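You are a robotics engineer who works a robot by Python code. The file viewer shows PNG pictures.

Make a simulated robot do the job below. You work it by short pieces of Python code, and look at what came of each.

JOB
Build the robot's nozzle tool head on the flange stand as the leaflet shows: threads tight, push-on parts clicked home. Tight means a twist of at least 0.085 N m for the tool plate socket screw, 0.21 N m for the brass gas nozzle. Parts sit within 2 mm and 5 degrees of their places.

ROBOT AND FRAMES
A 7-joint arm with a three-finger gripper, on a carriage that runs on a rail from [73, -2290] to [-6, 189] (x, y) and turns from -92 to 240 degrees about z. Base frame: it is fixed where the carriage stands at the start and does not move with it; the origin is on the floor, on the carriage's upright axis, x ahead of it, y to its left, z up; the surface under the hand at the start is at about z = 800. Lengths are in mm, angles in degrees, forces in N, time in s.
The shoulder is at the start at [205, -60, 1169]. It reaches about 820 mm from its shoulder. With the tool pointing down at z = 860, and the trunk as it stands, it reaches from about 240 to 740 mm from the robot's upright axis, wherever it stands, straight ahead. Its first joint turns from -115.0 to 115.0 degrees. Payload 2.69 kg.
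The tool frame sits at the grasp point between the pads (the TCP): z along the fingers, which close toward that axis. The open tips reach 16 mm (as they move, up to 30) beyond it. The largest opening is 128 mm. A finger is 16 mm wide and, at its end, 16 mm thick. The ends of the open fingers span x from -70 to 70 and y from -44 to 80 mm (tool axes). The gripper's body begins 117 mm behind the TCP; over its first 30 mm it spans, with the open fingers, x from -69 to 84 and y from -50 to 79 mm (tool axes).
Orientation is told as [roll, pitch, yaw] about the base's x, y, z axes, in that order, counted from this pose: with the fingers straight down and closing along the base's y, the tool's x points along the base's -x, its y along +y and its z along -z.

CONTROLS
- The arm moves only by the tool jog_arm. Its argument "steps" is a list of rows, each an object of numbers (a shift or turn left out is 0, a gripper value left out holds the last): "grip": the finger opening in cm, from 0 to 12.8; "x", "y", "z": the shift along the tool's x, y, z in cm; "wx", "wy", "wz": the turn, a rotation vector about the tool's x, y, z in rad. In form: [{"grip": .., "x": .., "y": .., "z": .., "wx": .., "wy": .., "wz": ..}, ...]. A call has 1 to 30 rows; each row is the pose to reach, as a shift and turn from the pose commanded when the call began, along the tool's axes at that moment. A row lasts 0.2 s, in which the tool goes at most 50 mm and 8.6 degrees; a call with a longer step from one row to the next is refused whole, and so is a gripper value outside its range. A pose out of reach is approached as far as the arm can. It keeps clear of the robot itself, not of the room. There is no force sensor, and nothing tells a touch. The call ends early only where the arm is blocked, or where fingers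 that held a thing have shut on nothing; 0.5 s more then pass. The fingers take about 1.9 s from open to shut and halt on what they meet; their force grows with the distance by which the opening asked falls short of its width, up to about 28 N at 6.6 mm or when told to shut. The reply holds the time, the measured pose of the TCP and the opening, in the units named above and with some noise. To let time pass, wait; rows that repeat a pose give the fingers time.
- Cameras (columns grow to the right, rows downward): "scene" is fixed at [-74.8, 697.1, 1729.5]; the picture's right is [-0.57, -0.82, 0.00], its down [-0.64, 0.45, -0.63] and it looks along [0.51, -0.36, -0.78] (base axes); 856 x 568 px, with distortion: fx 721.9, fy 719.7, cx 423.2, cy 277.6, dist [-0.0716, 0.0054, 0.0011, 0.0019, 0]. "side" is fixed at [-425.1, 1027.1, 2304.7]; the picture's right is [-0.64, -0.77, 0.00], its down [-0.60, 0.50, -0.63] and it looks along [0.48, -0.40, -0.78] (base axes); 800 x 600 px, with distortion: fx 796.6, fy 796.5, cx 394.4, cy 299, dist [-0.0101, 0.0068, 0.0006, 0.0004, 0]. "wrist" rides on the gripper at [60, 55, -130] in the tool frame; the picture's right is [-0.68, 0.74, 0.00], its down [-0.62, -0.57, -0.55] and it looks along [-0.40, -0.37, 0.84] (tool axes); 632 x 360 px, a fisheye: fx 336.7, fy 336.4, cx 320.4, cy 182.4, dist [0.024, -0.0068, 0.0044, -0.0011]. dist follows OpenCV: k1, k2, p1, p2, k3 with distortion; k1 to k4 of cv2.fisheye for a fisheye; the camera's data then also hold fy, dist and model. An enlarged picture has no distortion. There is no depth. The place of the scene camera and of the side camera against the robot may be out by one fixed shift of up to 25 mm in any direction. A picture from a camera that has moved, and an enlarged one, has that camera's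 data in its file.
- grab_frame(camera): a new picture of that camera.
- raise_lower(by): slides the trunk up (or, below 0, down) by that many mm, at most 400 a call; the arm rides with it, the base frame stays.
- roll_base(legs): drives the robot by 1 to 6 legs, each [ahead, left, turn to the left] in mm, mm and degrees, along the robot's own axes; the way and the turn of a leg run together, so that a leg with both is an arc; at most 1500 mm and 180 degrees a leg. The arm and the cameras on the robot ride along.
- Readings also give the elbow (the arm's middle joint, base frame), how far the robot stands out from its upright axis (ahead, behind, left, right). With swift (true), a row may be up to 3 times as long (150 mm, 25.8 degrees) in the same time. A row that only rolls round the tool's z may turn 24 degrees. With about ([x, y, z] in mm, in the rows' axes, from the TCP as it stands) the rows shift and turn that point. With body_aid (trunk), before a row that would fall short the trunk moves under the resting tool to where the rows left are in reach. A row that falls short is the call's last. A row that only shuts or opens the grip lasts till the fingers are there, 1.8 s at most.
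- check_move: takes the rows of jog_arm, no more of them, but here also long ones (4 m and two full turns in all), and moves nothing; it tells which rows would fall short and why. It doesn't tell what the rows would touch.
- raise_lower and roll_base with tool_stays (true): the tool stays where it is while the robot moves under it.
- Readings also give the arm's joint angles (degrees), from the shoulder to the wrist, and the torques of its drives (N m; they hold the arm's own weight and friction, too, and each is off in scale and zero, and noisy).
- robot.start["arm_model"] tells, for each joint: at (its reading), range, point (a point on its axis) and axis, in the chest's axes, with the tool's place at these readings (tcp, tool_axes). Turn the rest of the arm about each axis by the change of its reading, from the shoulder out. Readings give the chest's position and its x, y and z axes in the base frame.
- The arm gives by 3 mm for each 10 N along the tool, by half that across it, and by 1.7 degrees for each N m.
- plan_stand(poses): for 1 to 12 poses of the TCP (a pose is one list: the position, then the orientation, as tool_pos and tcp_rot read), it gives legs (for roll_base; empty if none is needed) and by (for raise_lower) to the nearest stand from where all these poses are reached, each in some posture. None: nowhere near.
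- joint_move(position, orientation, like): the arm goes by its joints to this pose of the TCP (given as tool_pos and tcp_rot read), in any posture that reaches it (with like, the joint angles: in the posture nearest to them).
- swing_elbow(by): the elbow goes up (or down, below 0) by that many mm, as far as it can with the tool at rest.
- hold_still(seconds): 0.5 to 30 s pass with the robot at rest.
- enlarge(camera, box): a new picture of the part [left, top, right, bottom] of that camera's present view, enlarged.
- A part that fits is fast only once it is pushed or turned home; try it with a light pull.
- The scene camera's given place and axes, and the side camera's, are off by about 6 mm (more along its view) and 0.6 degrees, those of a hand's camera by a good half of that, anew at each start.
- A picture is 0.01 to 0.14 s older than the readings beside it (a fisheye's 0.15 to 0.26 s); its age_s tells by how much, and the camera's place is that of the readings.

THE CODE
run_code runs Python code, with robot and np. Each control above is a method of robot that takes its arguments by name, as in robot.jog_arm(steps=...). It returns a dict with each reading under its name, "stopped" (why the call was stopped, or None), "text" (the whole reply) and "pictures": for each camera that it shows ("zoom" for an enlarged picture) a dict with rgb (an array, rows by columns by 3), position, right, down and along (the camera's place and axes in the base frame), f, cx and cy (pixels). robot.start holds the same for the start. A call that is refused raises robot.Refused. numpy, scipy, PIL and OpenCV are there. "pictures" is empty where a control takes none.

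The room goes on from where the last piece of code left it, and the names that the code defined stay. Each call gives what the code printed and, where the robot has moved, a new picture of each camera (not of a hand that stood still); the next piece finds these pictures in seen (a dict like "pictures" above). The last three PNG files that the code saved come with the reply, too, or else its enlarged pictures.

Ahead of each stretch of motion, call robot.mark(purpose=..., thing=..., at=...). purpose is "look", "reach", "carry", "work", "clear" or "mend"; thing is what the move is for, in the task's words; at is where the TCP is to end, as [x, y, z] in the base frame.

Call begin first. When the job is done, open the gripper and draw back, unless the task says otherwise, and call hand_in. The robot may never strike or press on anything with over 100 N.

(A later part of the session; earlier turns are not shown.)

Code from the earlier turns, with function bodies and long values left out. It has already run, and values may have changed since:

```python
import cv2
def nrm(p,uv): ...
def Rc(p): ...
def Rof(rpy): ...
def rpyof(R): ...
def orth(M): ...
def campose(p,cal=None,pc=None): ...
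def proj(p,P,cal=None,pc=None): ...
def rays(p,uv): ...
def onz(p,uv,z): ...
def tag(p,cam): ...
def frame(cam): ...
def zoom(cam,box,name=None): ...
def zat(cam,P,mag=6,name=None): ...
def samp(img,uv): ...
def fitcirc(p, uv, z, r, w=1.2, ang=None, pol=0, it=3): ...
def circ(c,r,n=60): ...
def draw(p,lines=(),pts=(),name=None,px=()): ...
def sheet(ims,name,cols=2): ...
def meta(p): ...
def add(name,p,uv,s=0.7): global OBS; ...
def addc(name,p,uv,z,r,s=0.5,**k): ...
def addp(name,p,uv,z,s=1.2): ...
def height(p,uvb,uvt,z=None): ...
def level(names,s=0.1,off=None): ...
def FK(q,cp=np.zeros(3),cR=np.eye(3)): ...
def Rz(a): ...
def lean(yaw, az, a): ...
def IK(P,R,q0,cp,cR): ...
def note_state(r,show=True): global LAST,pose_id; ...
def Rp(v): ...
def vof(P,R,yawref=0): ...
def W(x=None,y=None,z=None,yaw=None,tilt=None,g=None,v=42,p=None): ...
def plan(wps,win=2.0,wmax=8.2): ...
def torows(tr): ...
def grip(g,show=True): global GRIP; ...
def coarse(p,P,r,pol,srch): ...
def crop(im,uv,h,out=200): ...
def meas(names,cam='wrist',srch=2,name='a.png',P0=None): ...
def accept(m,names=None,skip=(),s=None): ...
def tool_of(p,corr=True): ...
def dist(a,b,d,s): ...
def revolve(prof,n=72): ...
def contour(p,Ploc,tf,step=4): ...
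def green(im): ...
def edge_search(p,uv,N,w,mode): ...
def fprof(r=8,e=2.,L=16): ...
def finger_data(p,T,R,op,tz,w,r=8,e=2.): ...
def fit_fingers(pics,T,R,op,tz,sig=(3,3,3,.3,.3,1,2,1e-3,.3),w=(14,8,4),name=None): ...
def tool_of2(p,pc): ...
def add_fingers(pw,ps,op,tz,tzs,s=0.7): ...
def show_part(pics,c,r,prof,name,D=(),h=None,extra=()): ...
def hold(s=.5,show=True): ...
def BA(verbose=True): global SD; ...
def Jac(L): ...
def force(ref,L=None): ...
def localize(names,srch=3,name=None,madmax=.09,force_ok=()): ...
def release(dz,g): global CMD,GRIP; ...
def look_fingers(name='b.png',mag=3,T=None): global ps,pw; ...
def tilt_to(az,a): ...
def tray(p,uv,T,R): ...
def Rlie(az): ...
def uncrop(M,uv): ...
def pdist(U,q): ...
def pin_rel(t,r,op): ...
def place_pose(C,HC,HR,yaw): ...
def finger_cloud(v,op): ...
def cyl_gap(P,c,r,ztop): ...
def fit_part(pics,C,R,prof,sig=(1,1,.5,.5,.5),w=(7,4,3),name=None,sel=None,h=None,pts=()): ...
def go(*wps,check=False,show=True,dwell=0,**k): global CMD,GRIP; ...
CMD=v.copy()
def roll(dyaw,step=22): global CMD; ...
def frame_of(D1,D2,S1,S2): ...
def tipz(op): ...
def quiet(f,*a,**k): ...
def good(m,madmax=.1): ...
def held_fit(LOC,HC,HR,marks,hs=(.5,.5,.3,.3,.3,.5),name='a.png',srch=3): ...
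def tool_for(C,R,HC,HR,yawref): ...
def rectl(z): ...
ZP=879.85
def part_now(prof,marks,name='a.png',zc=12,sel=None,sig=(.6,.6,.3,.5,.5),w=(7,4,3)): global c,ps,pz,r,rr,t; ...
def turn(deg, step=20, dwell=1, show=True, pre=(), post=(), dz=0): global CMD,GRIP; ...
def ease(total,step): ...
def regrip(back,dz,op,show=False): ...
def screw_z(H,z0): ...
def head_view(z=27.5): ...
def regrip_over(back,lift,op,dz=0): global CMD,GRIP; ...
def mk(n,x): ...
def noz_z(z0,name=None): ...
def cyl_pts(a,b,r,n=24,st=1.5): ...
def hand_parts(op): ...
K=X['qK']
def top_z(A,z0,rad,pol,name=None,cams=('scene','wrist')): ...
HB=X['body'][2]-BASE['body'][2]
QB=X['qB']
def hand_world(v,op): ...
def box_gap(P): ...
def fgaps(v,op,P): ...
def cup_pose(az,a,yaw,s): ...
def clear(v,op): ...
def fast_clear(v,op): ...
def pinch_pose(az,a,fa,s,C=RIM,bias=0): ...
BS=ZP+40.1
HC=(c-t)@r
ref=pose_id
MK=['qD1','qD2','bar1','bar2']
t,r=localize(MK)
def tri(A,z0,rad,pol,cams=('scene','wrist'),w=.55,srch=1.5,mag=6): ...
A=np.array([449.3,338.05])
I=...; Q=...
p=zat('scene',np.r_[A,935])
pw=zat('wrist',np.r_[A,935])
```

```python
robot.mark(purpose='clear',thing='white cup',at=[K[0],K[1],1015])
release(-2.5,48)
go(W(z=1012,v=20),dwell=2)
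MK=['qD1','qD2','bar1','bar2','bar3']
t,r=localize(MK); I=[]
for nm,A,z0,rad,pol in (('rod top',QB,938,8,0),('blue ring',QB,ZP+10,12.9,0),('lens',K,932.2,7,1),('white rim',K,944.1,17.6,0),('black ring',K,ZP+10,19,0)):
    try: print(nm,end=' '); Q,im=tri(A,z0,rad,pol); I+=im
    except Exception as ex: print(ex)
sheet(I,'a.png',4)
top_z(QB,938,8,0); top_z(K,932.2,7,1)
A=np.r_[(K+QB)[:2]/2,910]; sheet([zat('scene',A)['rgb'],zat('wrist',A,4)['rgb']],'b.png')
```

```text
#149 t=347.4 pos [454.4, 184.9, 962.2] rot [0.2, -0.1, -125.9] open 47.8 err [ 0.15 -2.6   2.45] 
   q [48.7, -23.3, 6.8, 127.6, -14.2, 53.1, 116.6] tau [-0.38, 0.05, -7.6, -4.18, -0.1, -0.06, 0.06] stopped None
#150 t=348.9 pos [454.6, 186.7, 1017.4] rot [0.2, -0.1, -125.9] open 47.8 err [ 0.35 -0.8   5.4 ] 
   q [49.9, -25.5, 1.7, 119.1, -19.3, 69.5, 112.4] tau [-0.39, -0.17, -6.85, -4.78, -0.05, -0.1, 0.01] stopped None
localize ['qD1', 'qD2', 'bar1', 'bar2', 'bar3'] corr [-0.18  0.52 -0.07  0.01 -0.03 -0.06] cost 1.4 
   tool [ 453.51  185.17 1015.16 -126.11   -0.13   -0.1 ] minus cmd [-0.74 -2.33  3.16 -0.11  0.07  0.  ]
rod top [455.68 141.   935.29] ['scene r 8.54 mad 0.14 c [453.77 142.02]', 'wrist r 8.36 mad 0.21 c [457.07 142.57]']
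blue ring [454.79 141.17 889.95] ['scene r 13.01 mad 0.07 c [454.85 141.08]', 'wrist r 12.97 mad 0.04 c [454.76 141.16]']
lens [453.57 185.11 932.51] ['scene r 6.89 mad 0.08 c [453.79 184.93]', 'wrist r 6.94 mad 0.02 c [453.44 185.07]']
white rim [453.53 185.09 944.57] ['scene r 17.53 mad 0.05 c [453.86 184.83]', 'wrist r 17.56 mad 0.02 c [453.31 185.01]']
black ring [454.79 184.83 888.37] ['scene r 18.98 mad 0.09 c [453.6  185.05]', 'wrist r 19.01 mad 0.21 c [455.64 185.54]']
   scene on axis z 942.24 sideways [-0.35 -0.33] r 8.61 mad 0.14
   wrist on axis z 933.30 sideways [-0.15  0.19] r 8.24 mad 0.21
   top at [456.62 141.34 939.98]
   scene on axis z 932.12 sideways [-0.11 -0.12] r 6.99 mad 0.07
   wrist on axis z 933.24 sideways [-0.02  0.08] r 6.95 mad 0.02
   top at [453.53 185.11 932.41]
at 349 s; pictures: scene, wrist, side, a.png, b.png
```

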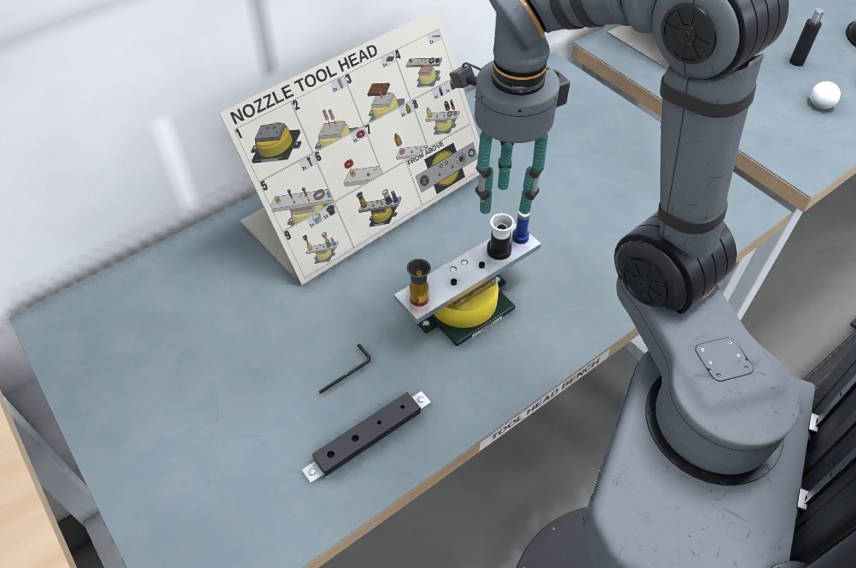

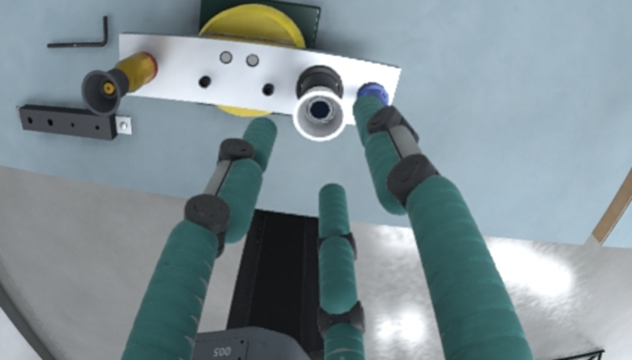

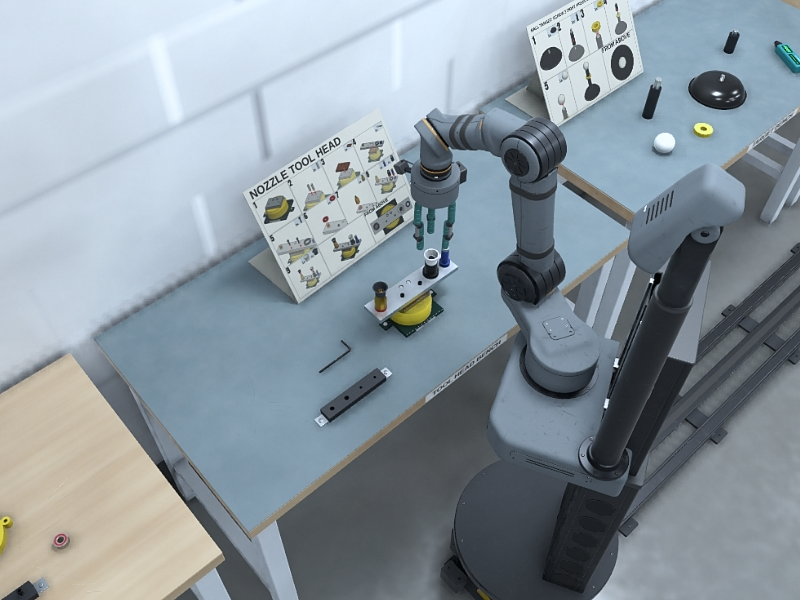

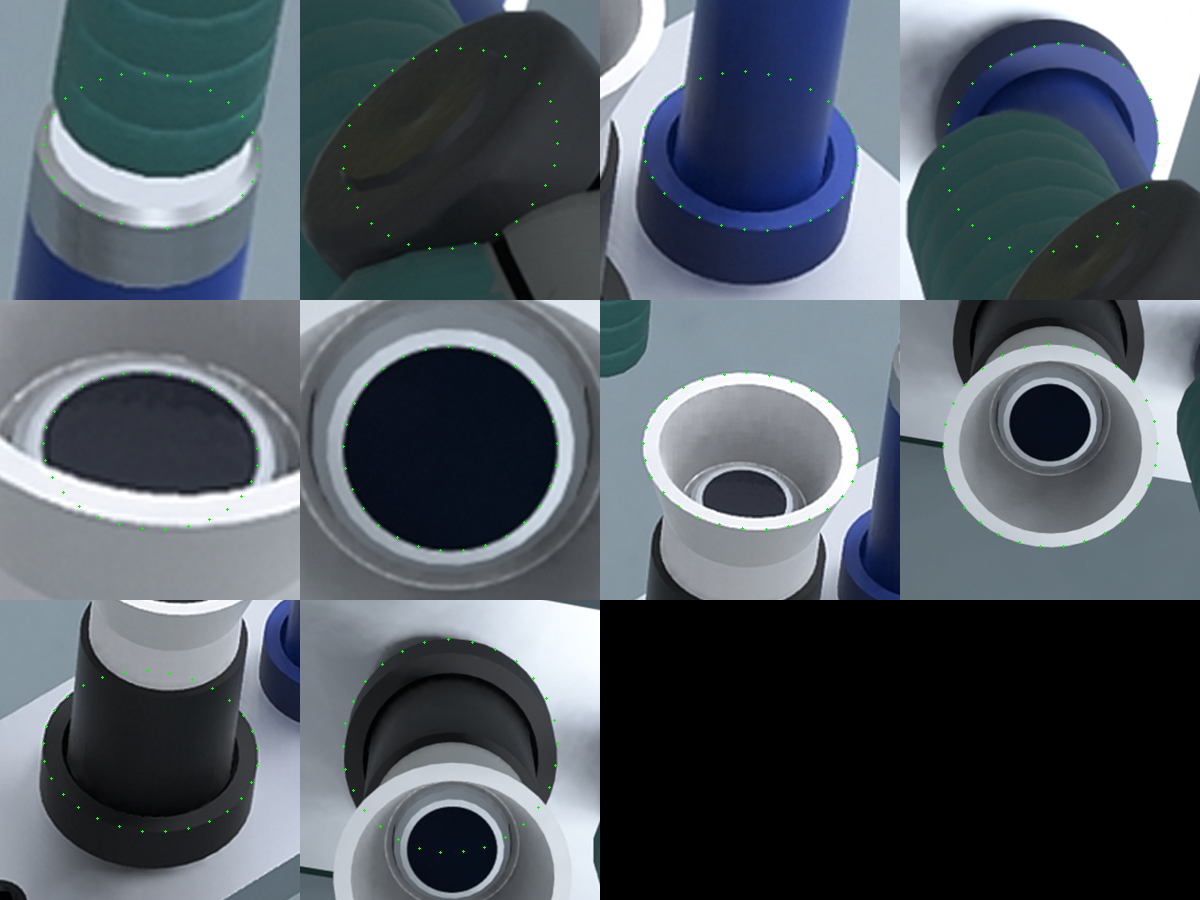

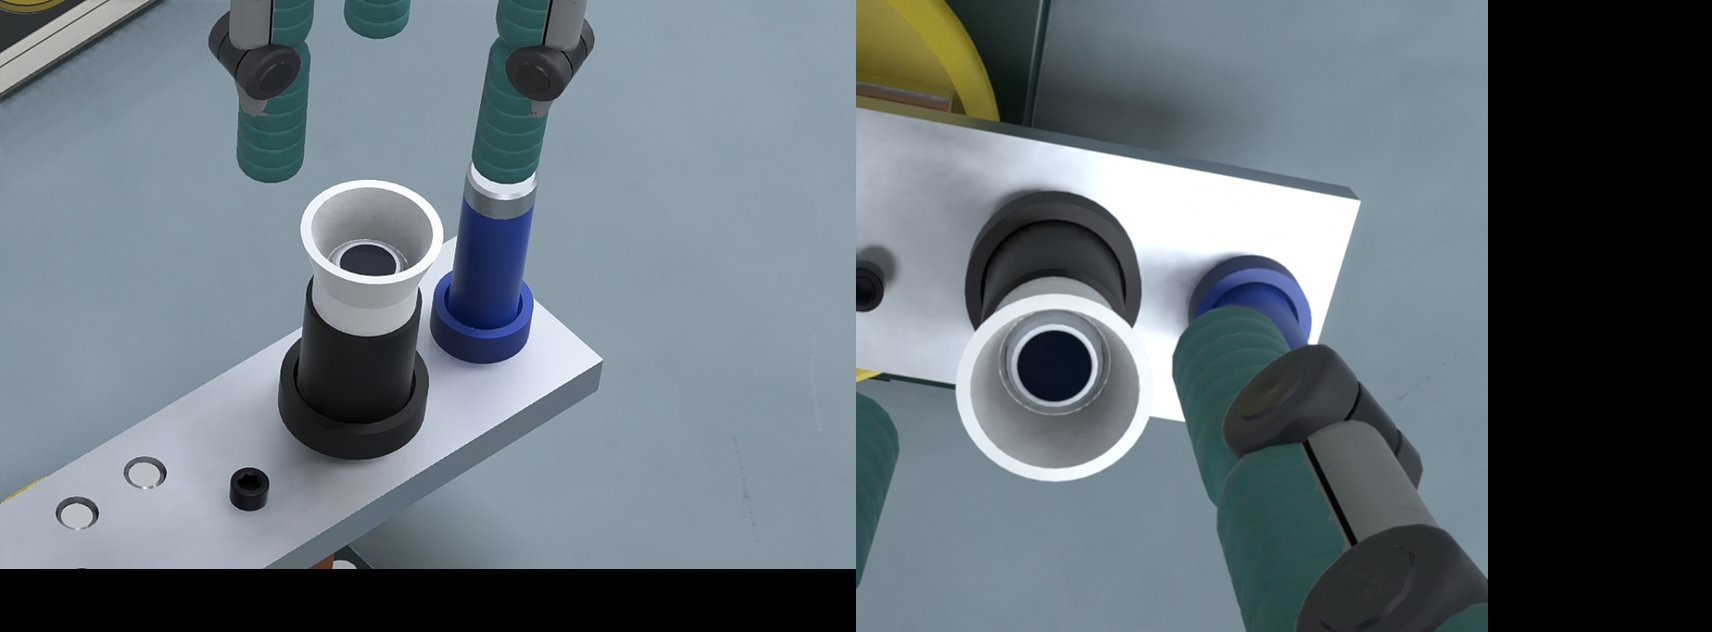

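```python
robot.mark(purpose='clear',thing='nozzle tool head',at=[455,141,1065])
go(W(x=455.5,y=143,z=1062,v=22),dwell=2)
t,r=localize(MK+['body']); I=[]
for nm,A,z0,rad,pol in (('rod top',QB,938,8,0),('blue ring',QB,ZP+10,12.95,0),('lens',K,932.2,7,1),('white rim',K,944.3,17.6,0)):
    try: print(nm,end=' '); Q,im=tri(A,z0,rad,pol,srch=.8); I+=im
    except Exception as ex: print(ex)
sheet(I,'a.png',4)
top_z(QB,938,8,0)
A=np.r_[QB[:2],910]; ps=zat('scene',A); pw=zat('wrist',A); sheet([ps['rgb'],pw['rgb']],'b.png')
```

```text
#151 t=350.6 pos [454.7, 138.4, 1065.0] rot [0.2, -0.1, -125.9] open 47.8 err [-0.8 -4.6  3. ] 
   q [55.0, -23.3, 0.0, 108.9, -24.5, 84.4, 99.8] tau [-0.61, 0.13, -6.84, -5.36, -0.14, 0.03, -0.02] stopped None
localize ['qD1', 'qD2', 'bar1', 'bar2', 'body'] corr [ 0.97 -0.65 -0.7  -0.03 -0.07 -0.01] cost 7.0 
   tool [ 454.8   139.66 1063.32 -126.06   -0.05    0.01] minus cmd [-0.7  -3.34  1.32 -0.06  0.15  0.11]
rod top [454.9  141.1  938.04] ['scene r 7.98 mad 0.05 c [454.92 141.03]', 'wrist r 8.00 mad 0.03 c [454.91 141.12]']
blue ring [454.88 141.19 889.85] ['scene r 13.01 mad 0.07 c [454.83 141.09]', 'wrist r 12.97 mad 0.04 c [454.95 141.28]']
lens [453.7  185.12 932.21] ['scene r 7.01 mad 0.09 c [453.67 185.06]', 'wrist r 6.93 mad 0.02 c [453.74 185.18]']
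white rim [453.73 185.06 944.35] ['scene r 17.53 mad 0.04 c [453.72 184.96]', 'wrist r 17.52 mad 0.02 c [453.77 185.13]']
   scene on axis z 937.81 sideways [-0.2  -0.19] r 7.98 mad 0.06
   wrist on axis z 939.03 sideways [-0.02  0.09] r 8.00 mad 0.02
   top at [454.9  141.1  938.04]
at 351 s; pictures: scene, wrist, side, a.png, b.png
```

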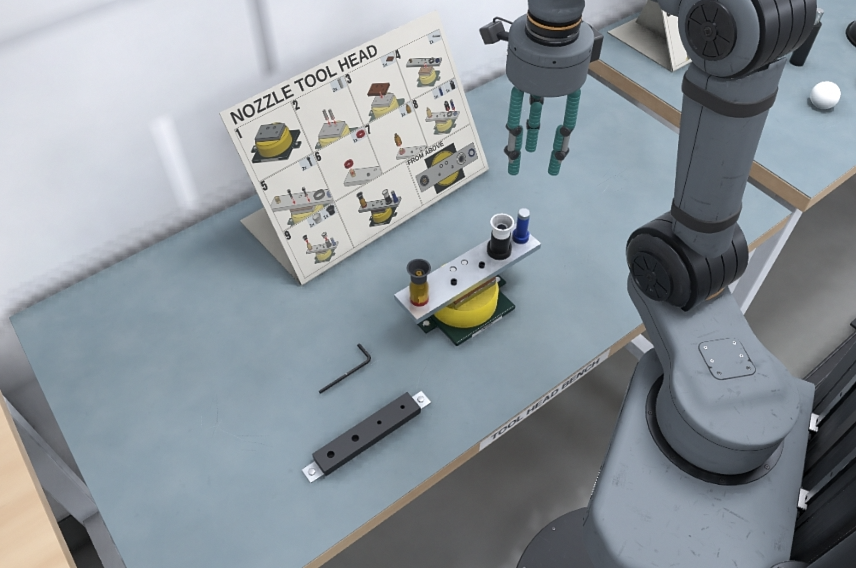

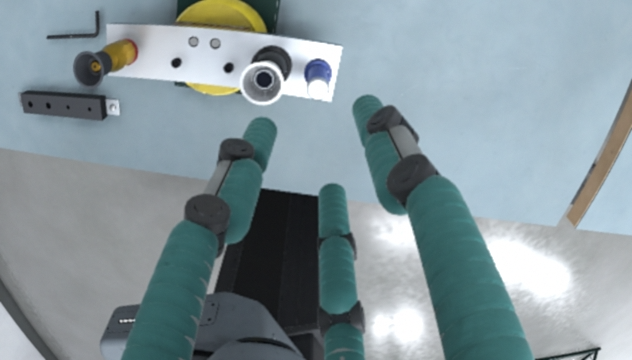

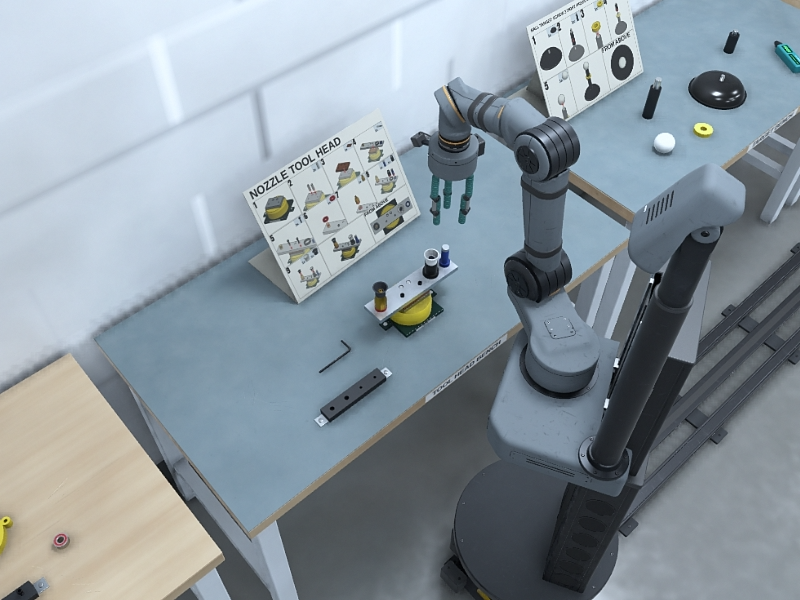

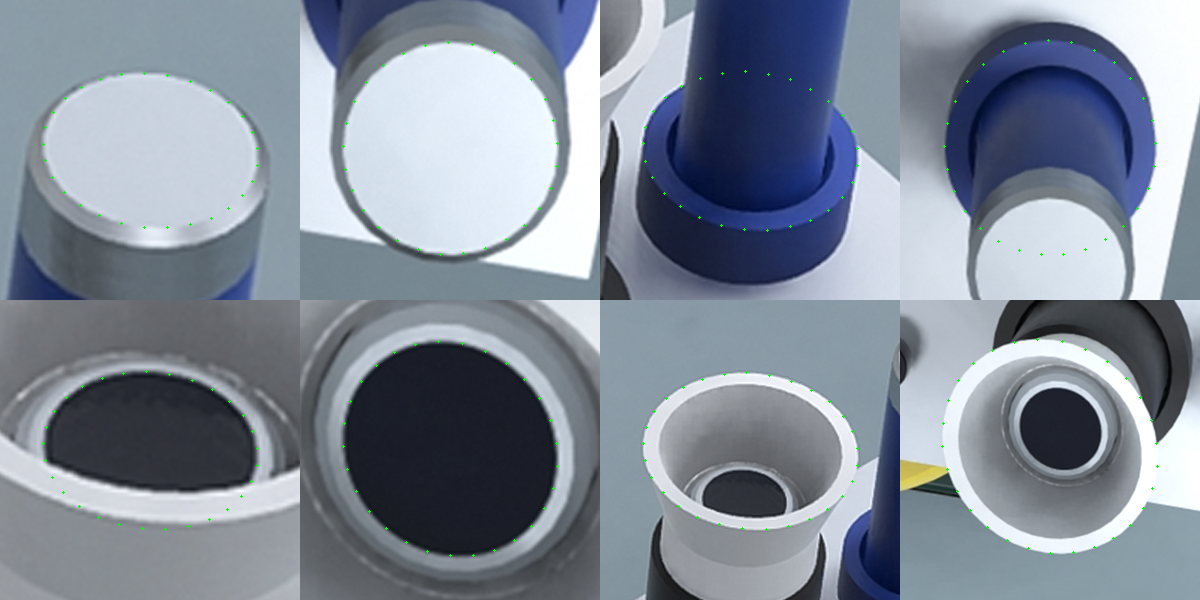

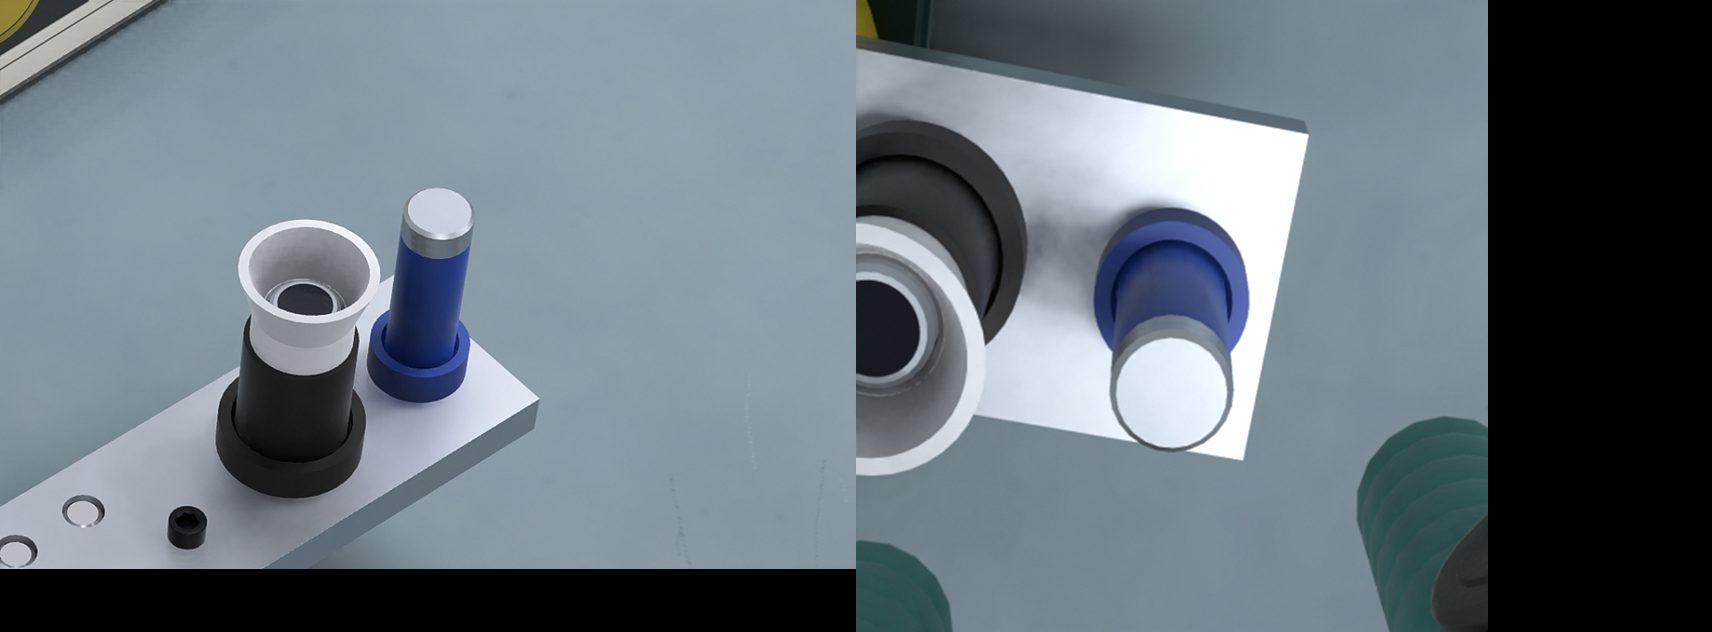

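```python
A0=np.array([454.9,141.15,0])
def lateral(cam):
    P=A0+[0,0,ZP+12]; pics=[zat(cam,P) for i in range(6)]; p=pics[0]; im=np.mean([q['rgb'].astype(np.float32) for q in pics],0)
    o,_=campose(p); d=(P-o); d[2]=0; d/=np.linalg.norm(d); n=np.array([-d[1],d[0],0]); s=np.arange(-15,15.001,.02); out=[]
    from scipy.ndimage import gaussian_filter1d as gf
    for z in (ZP+10,ZP+11,ZP+13,ZP+30,ZP+40):
        pr=np.mean([samp(im,proj(p,A0+[0,0,z]+d*k+np.outer(s,n))[None])[0] for k in np.linspace(-.6,.6,7)],0); g=np.linalg.norm(gf(pr,6,axis=0,order=1),axis=1)
        def edge(a,b):
            m=(s>a)&(s<b); i=np.argmax(g*m); w=np.clip(g-g[i]*.6,0,None)*(abs(s-s[i])<.35); return (w*s).sum()/w.sum()
        row='z+%d rod %.2f %.2f mid %.3f'%(z-ZP,edge(-9.35,-8.5),edge(8.5,9.35),(edge(-9.35,-8.5)+edge(8.5,9.35))/2)
        if z==ZP+10: row+=' | ring inner mid %.3f (r %.2f) outer mid %.3f'%((edge(-10.8,-9.5)+edge(9.5,10.8))/2,(edge(9.5,10.8)-edge(-10.8,-9.5))/2,(edge(-13.6,-12.4)+edge(12.4,13.6))/2)
        print(cam,row)
    return crop(np.clip(im*1.6,0,255).astype(np.uint8),proj(p,P),np.linalg.norm(proj(p,P+n*17)-proj(p,P)),600)[0]
sheet([lateral('scene'),lateral('wrist')],'a.png')
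p=zat('scene',[450,245,870],4.2,'b.png')
sheet([robot.start['pictures']['scene']['rgb'],frame('scene')['rgb'],robot.start['pictures']['side']['rgb'],frame('side')['rgb']],'c.png')
```

```text
scene z+10 rod -9.08 8.93 mid -0.076 | ring inner mid -0.073 (r 10.15) outer mid -0.069
scene z+11 rod -9.11 8.98 mid -0.063
scene z+13 rod -9.11 8.96 mid -0.078
scene z+30 rod -9.02 8.92 mid -0.051
scene z+40 rod -9.00 8.90 mid -0.053
wrist z+10 rod -9.24 9.04 mid -0.101 | ring inner mid -0.063 (r 10.12) outer mid -0.085
wrist z+11 rod -9.23 9.04 mid -0.099
wrist z+13 rod -9.20 9.03 mid -0.085
wrist z+30 rod -9.18 8.46 mid -0.356
wrist z+40 rod -9.09 9.02 mid -0.038
at 351 s; pictures: a.png, b.png, c.png
```

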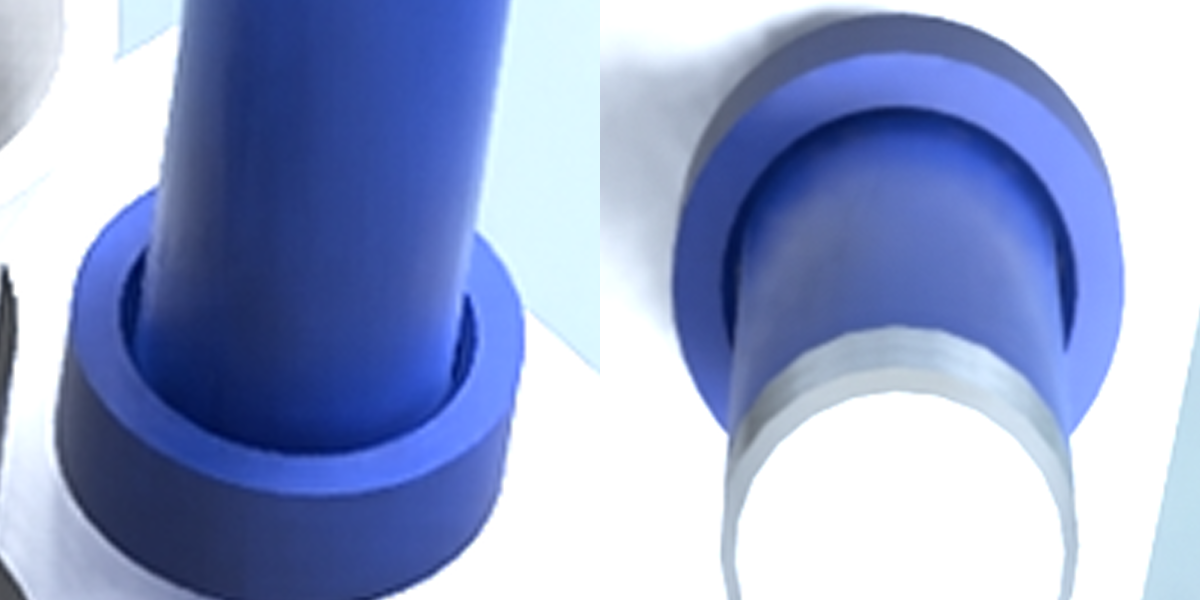

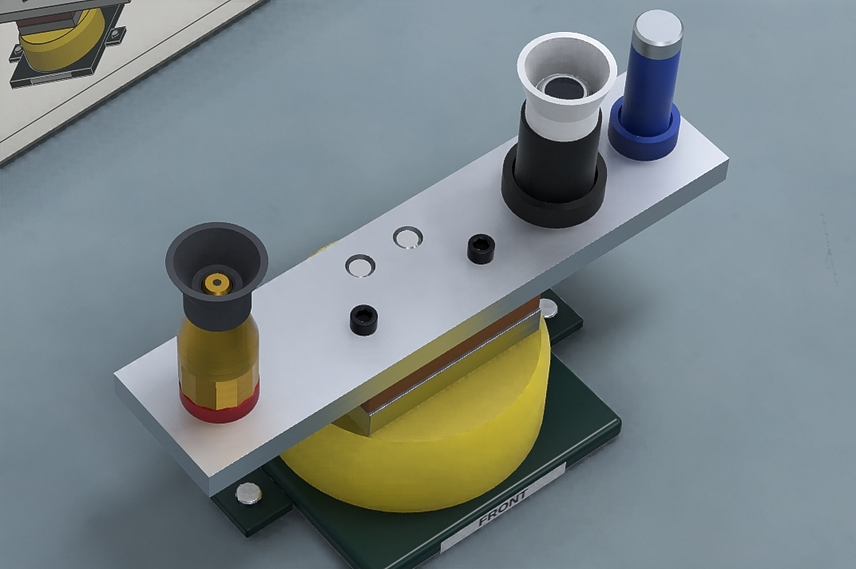

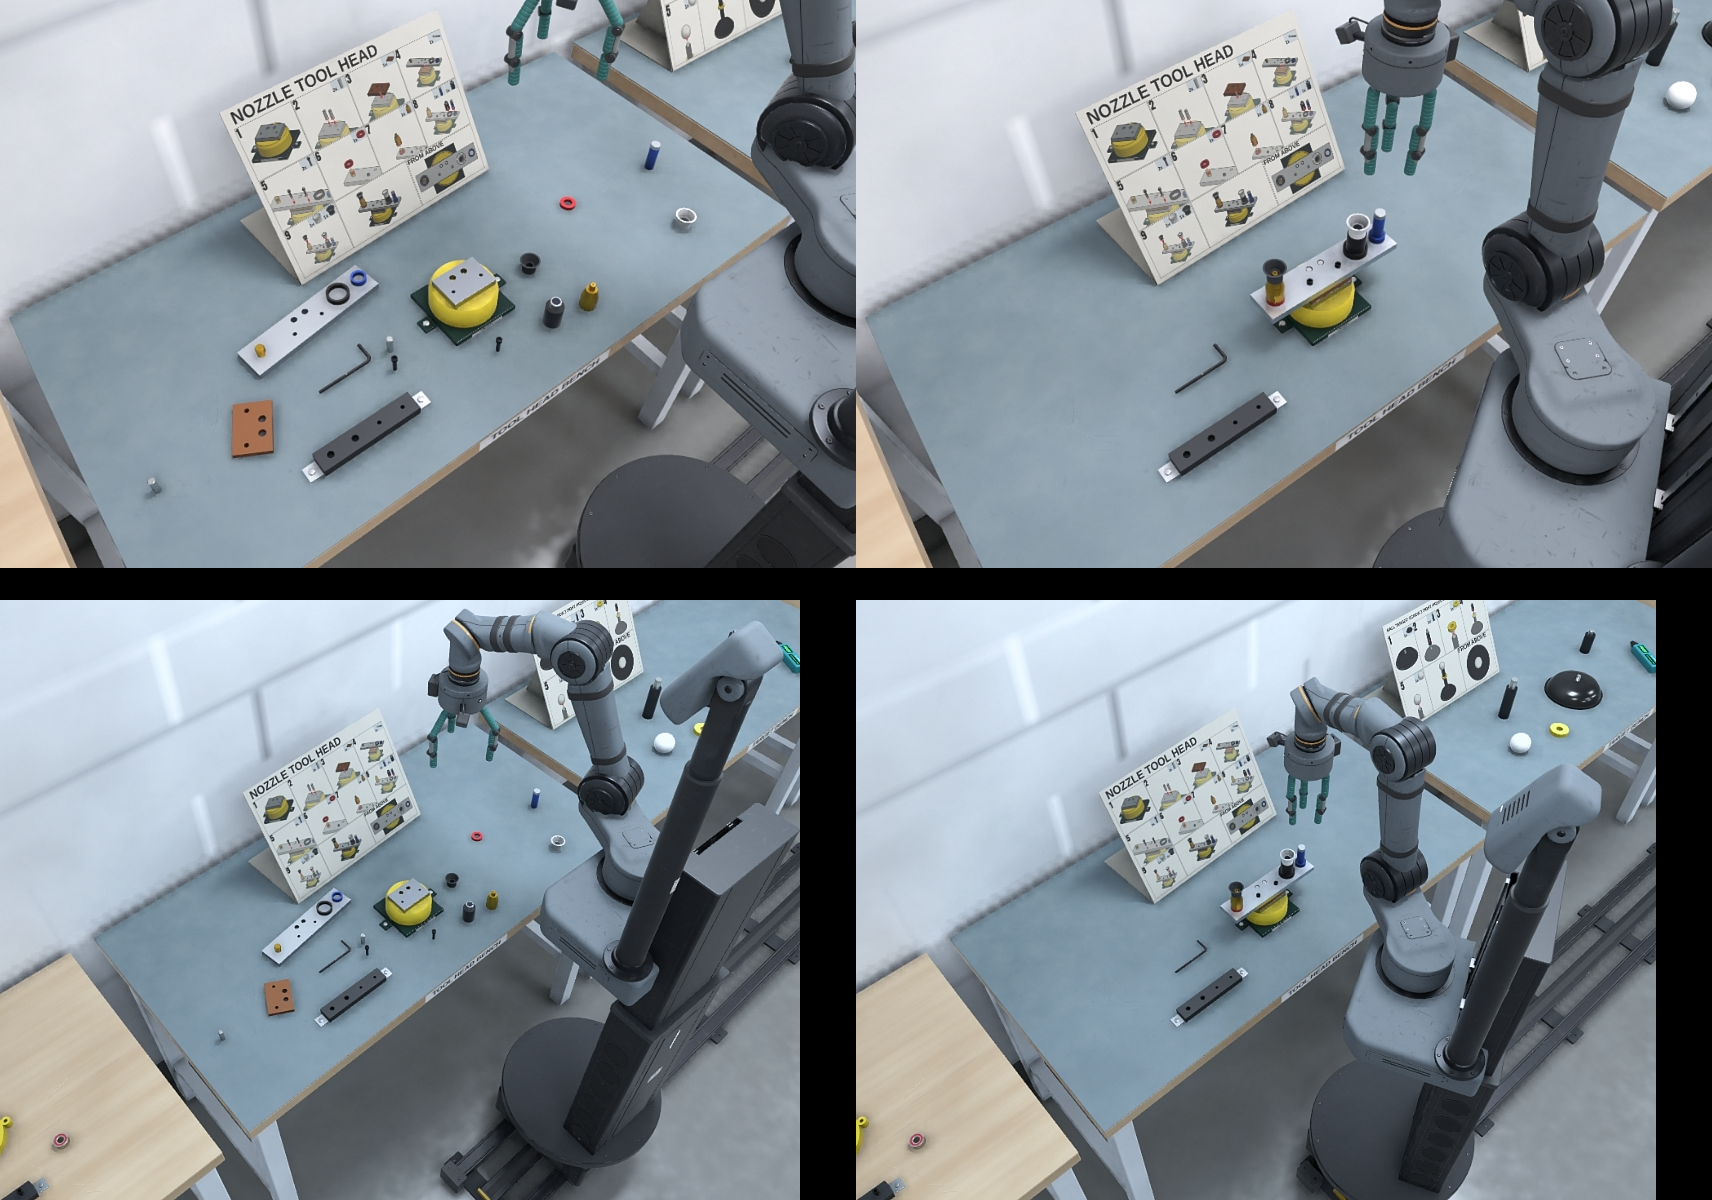

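Request:
hand_in()

```text
Handed in.
```

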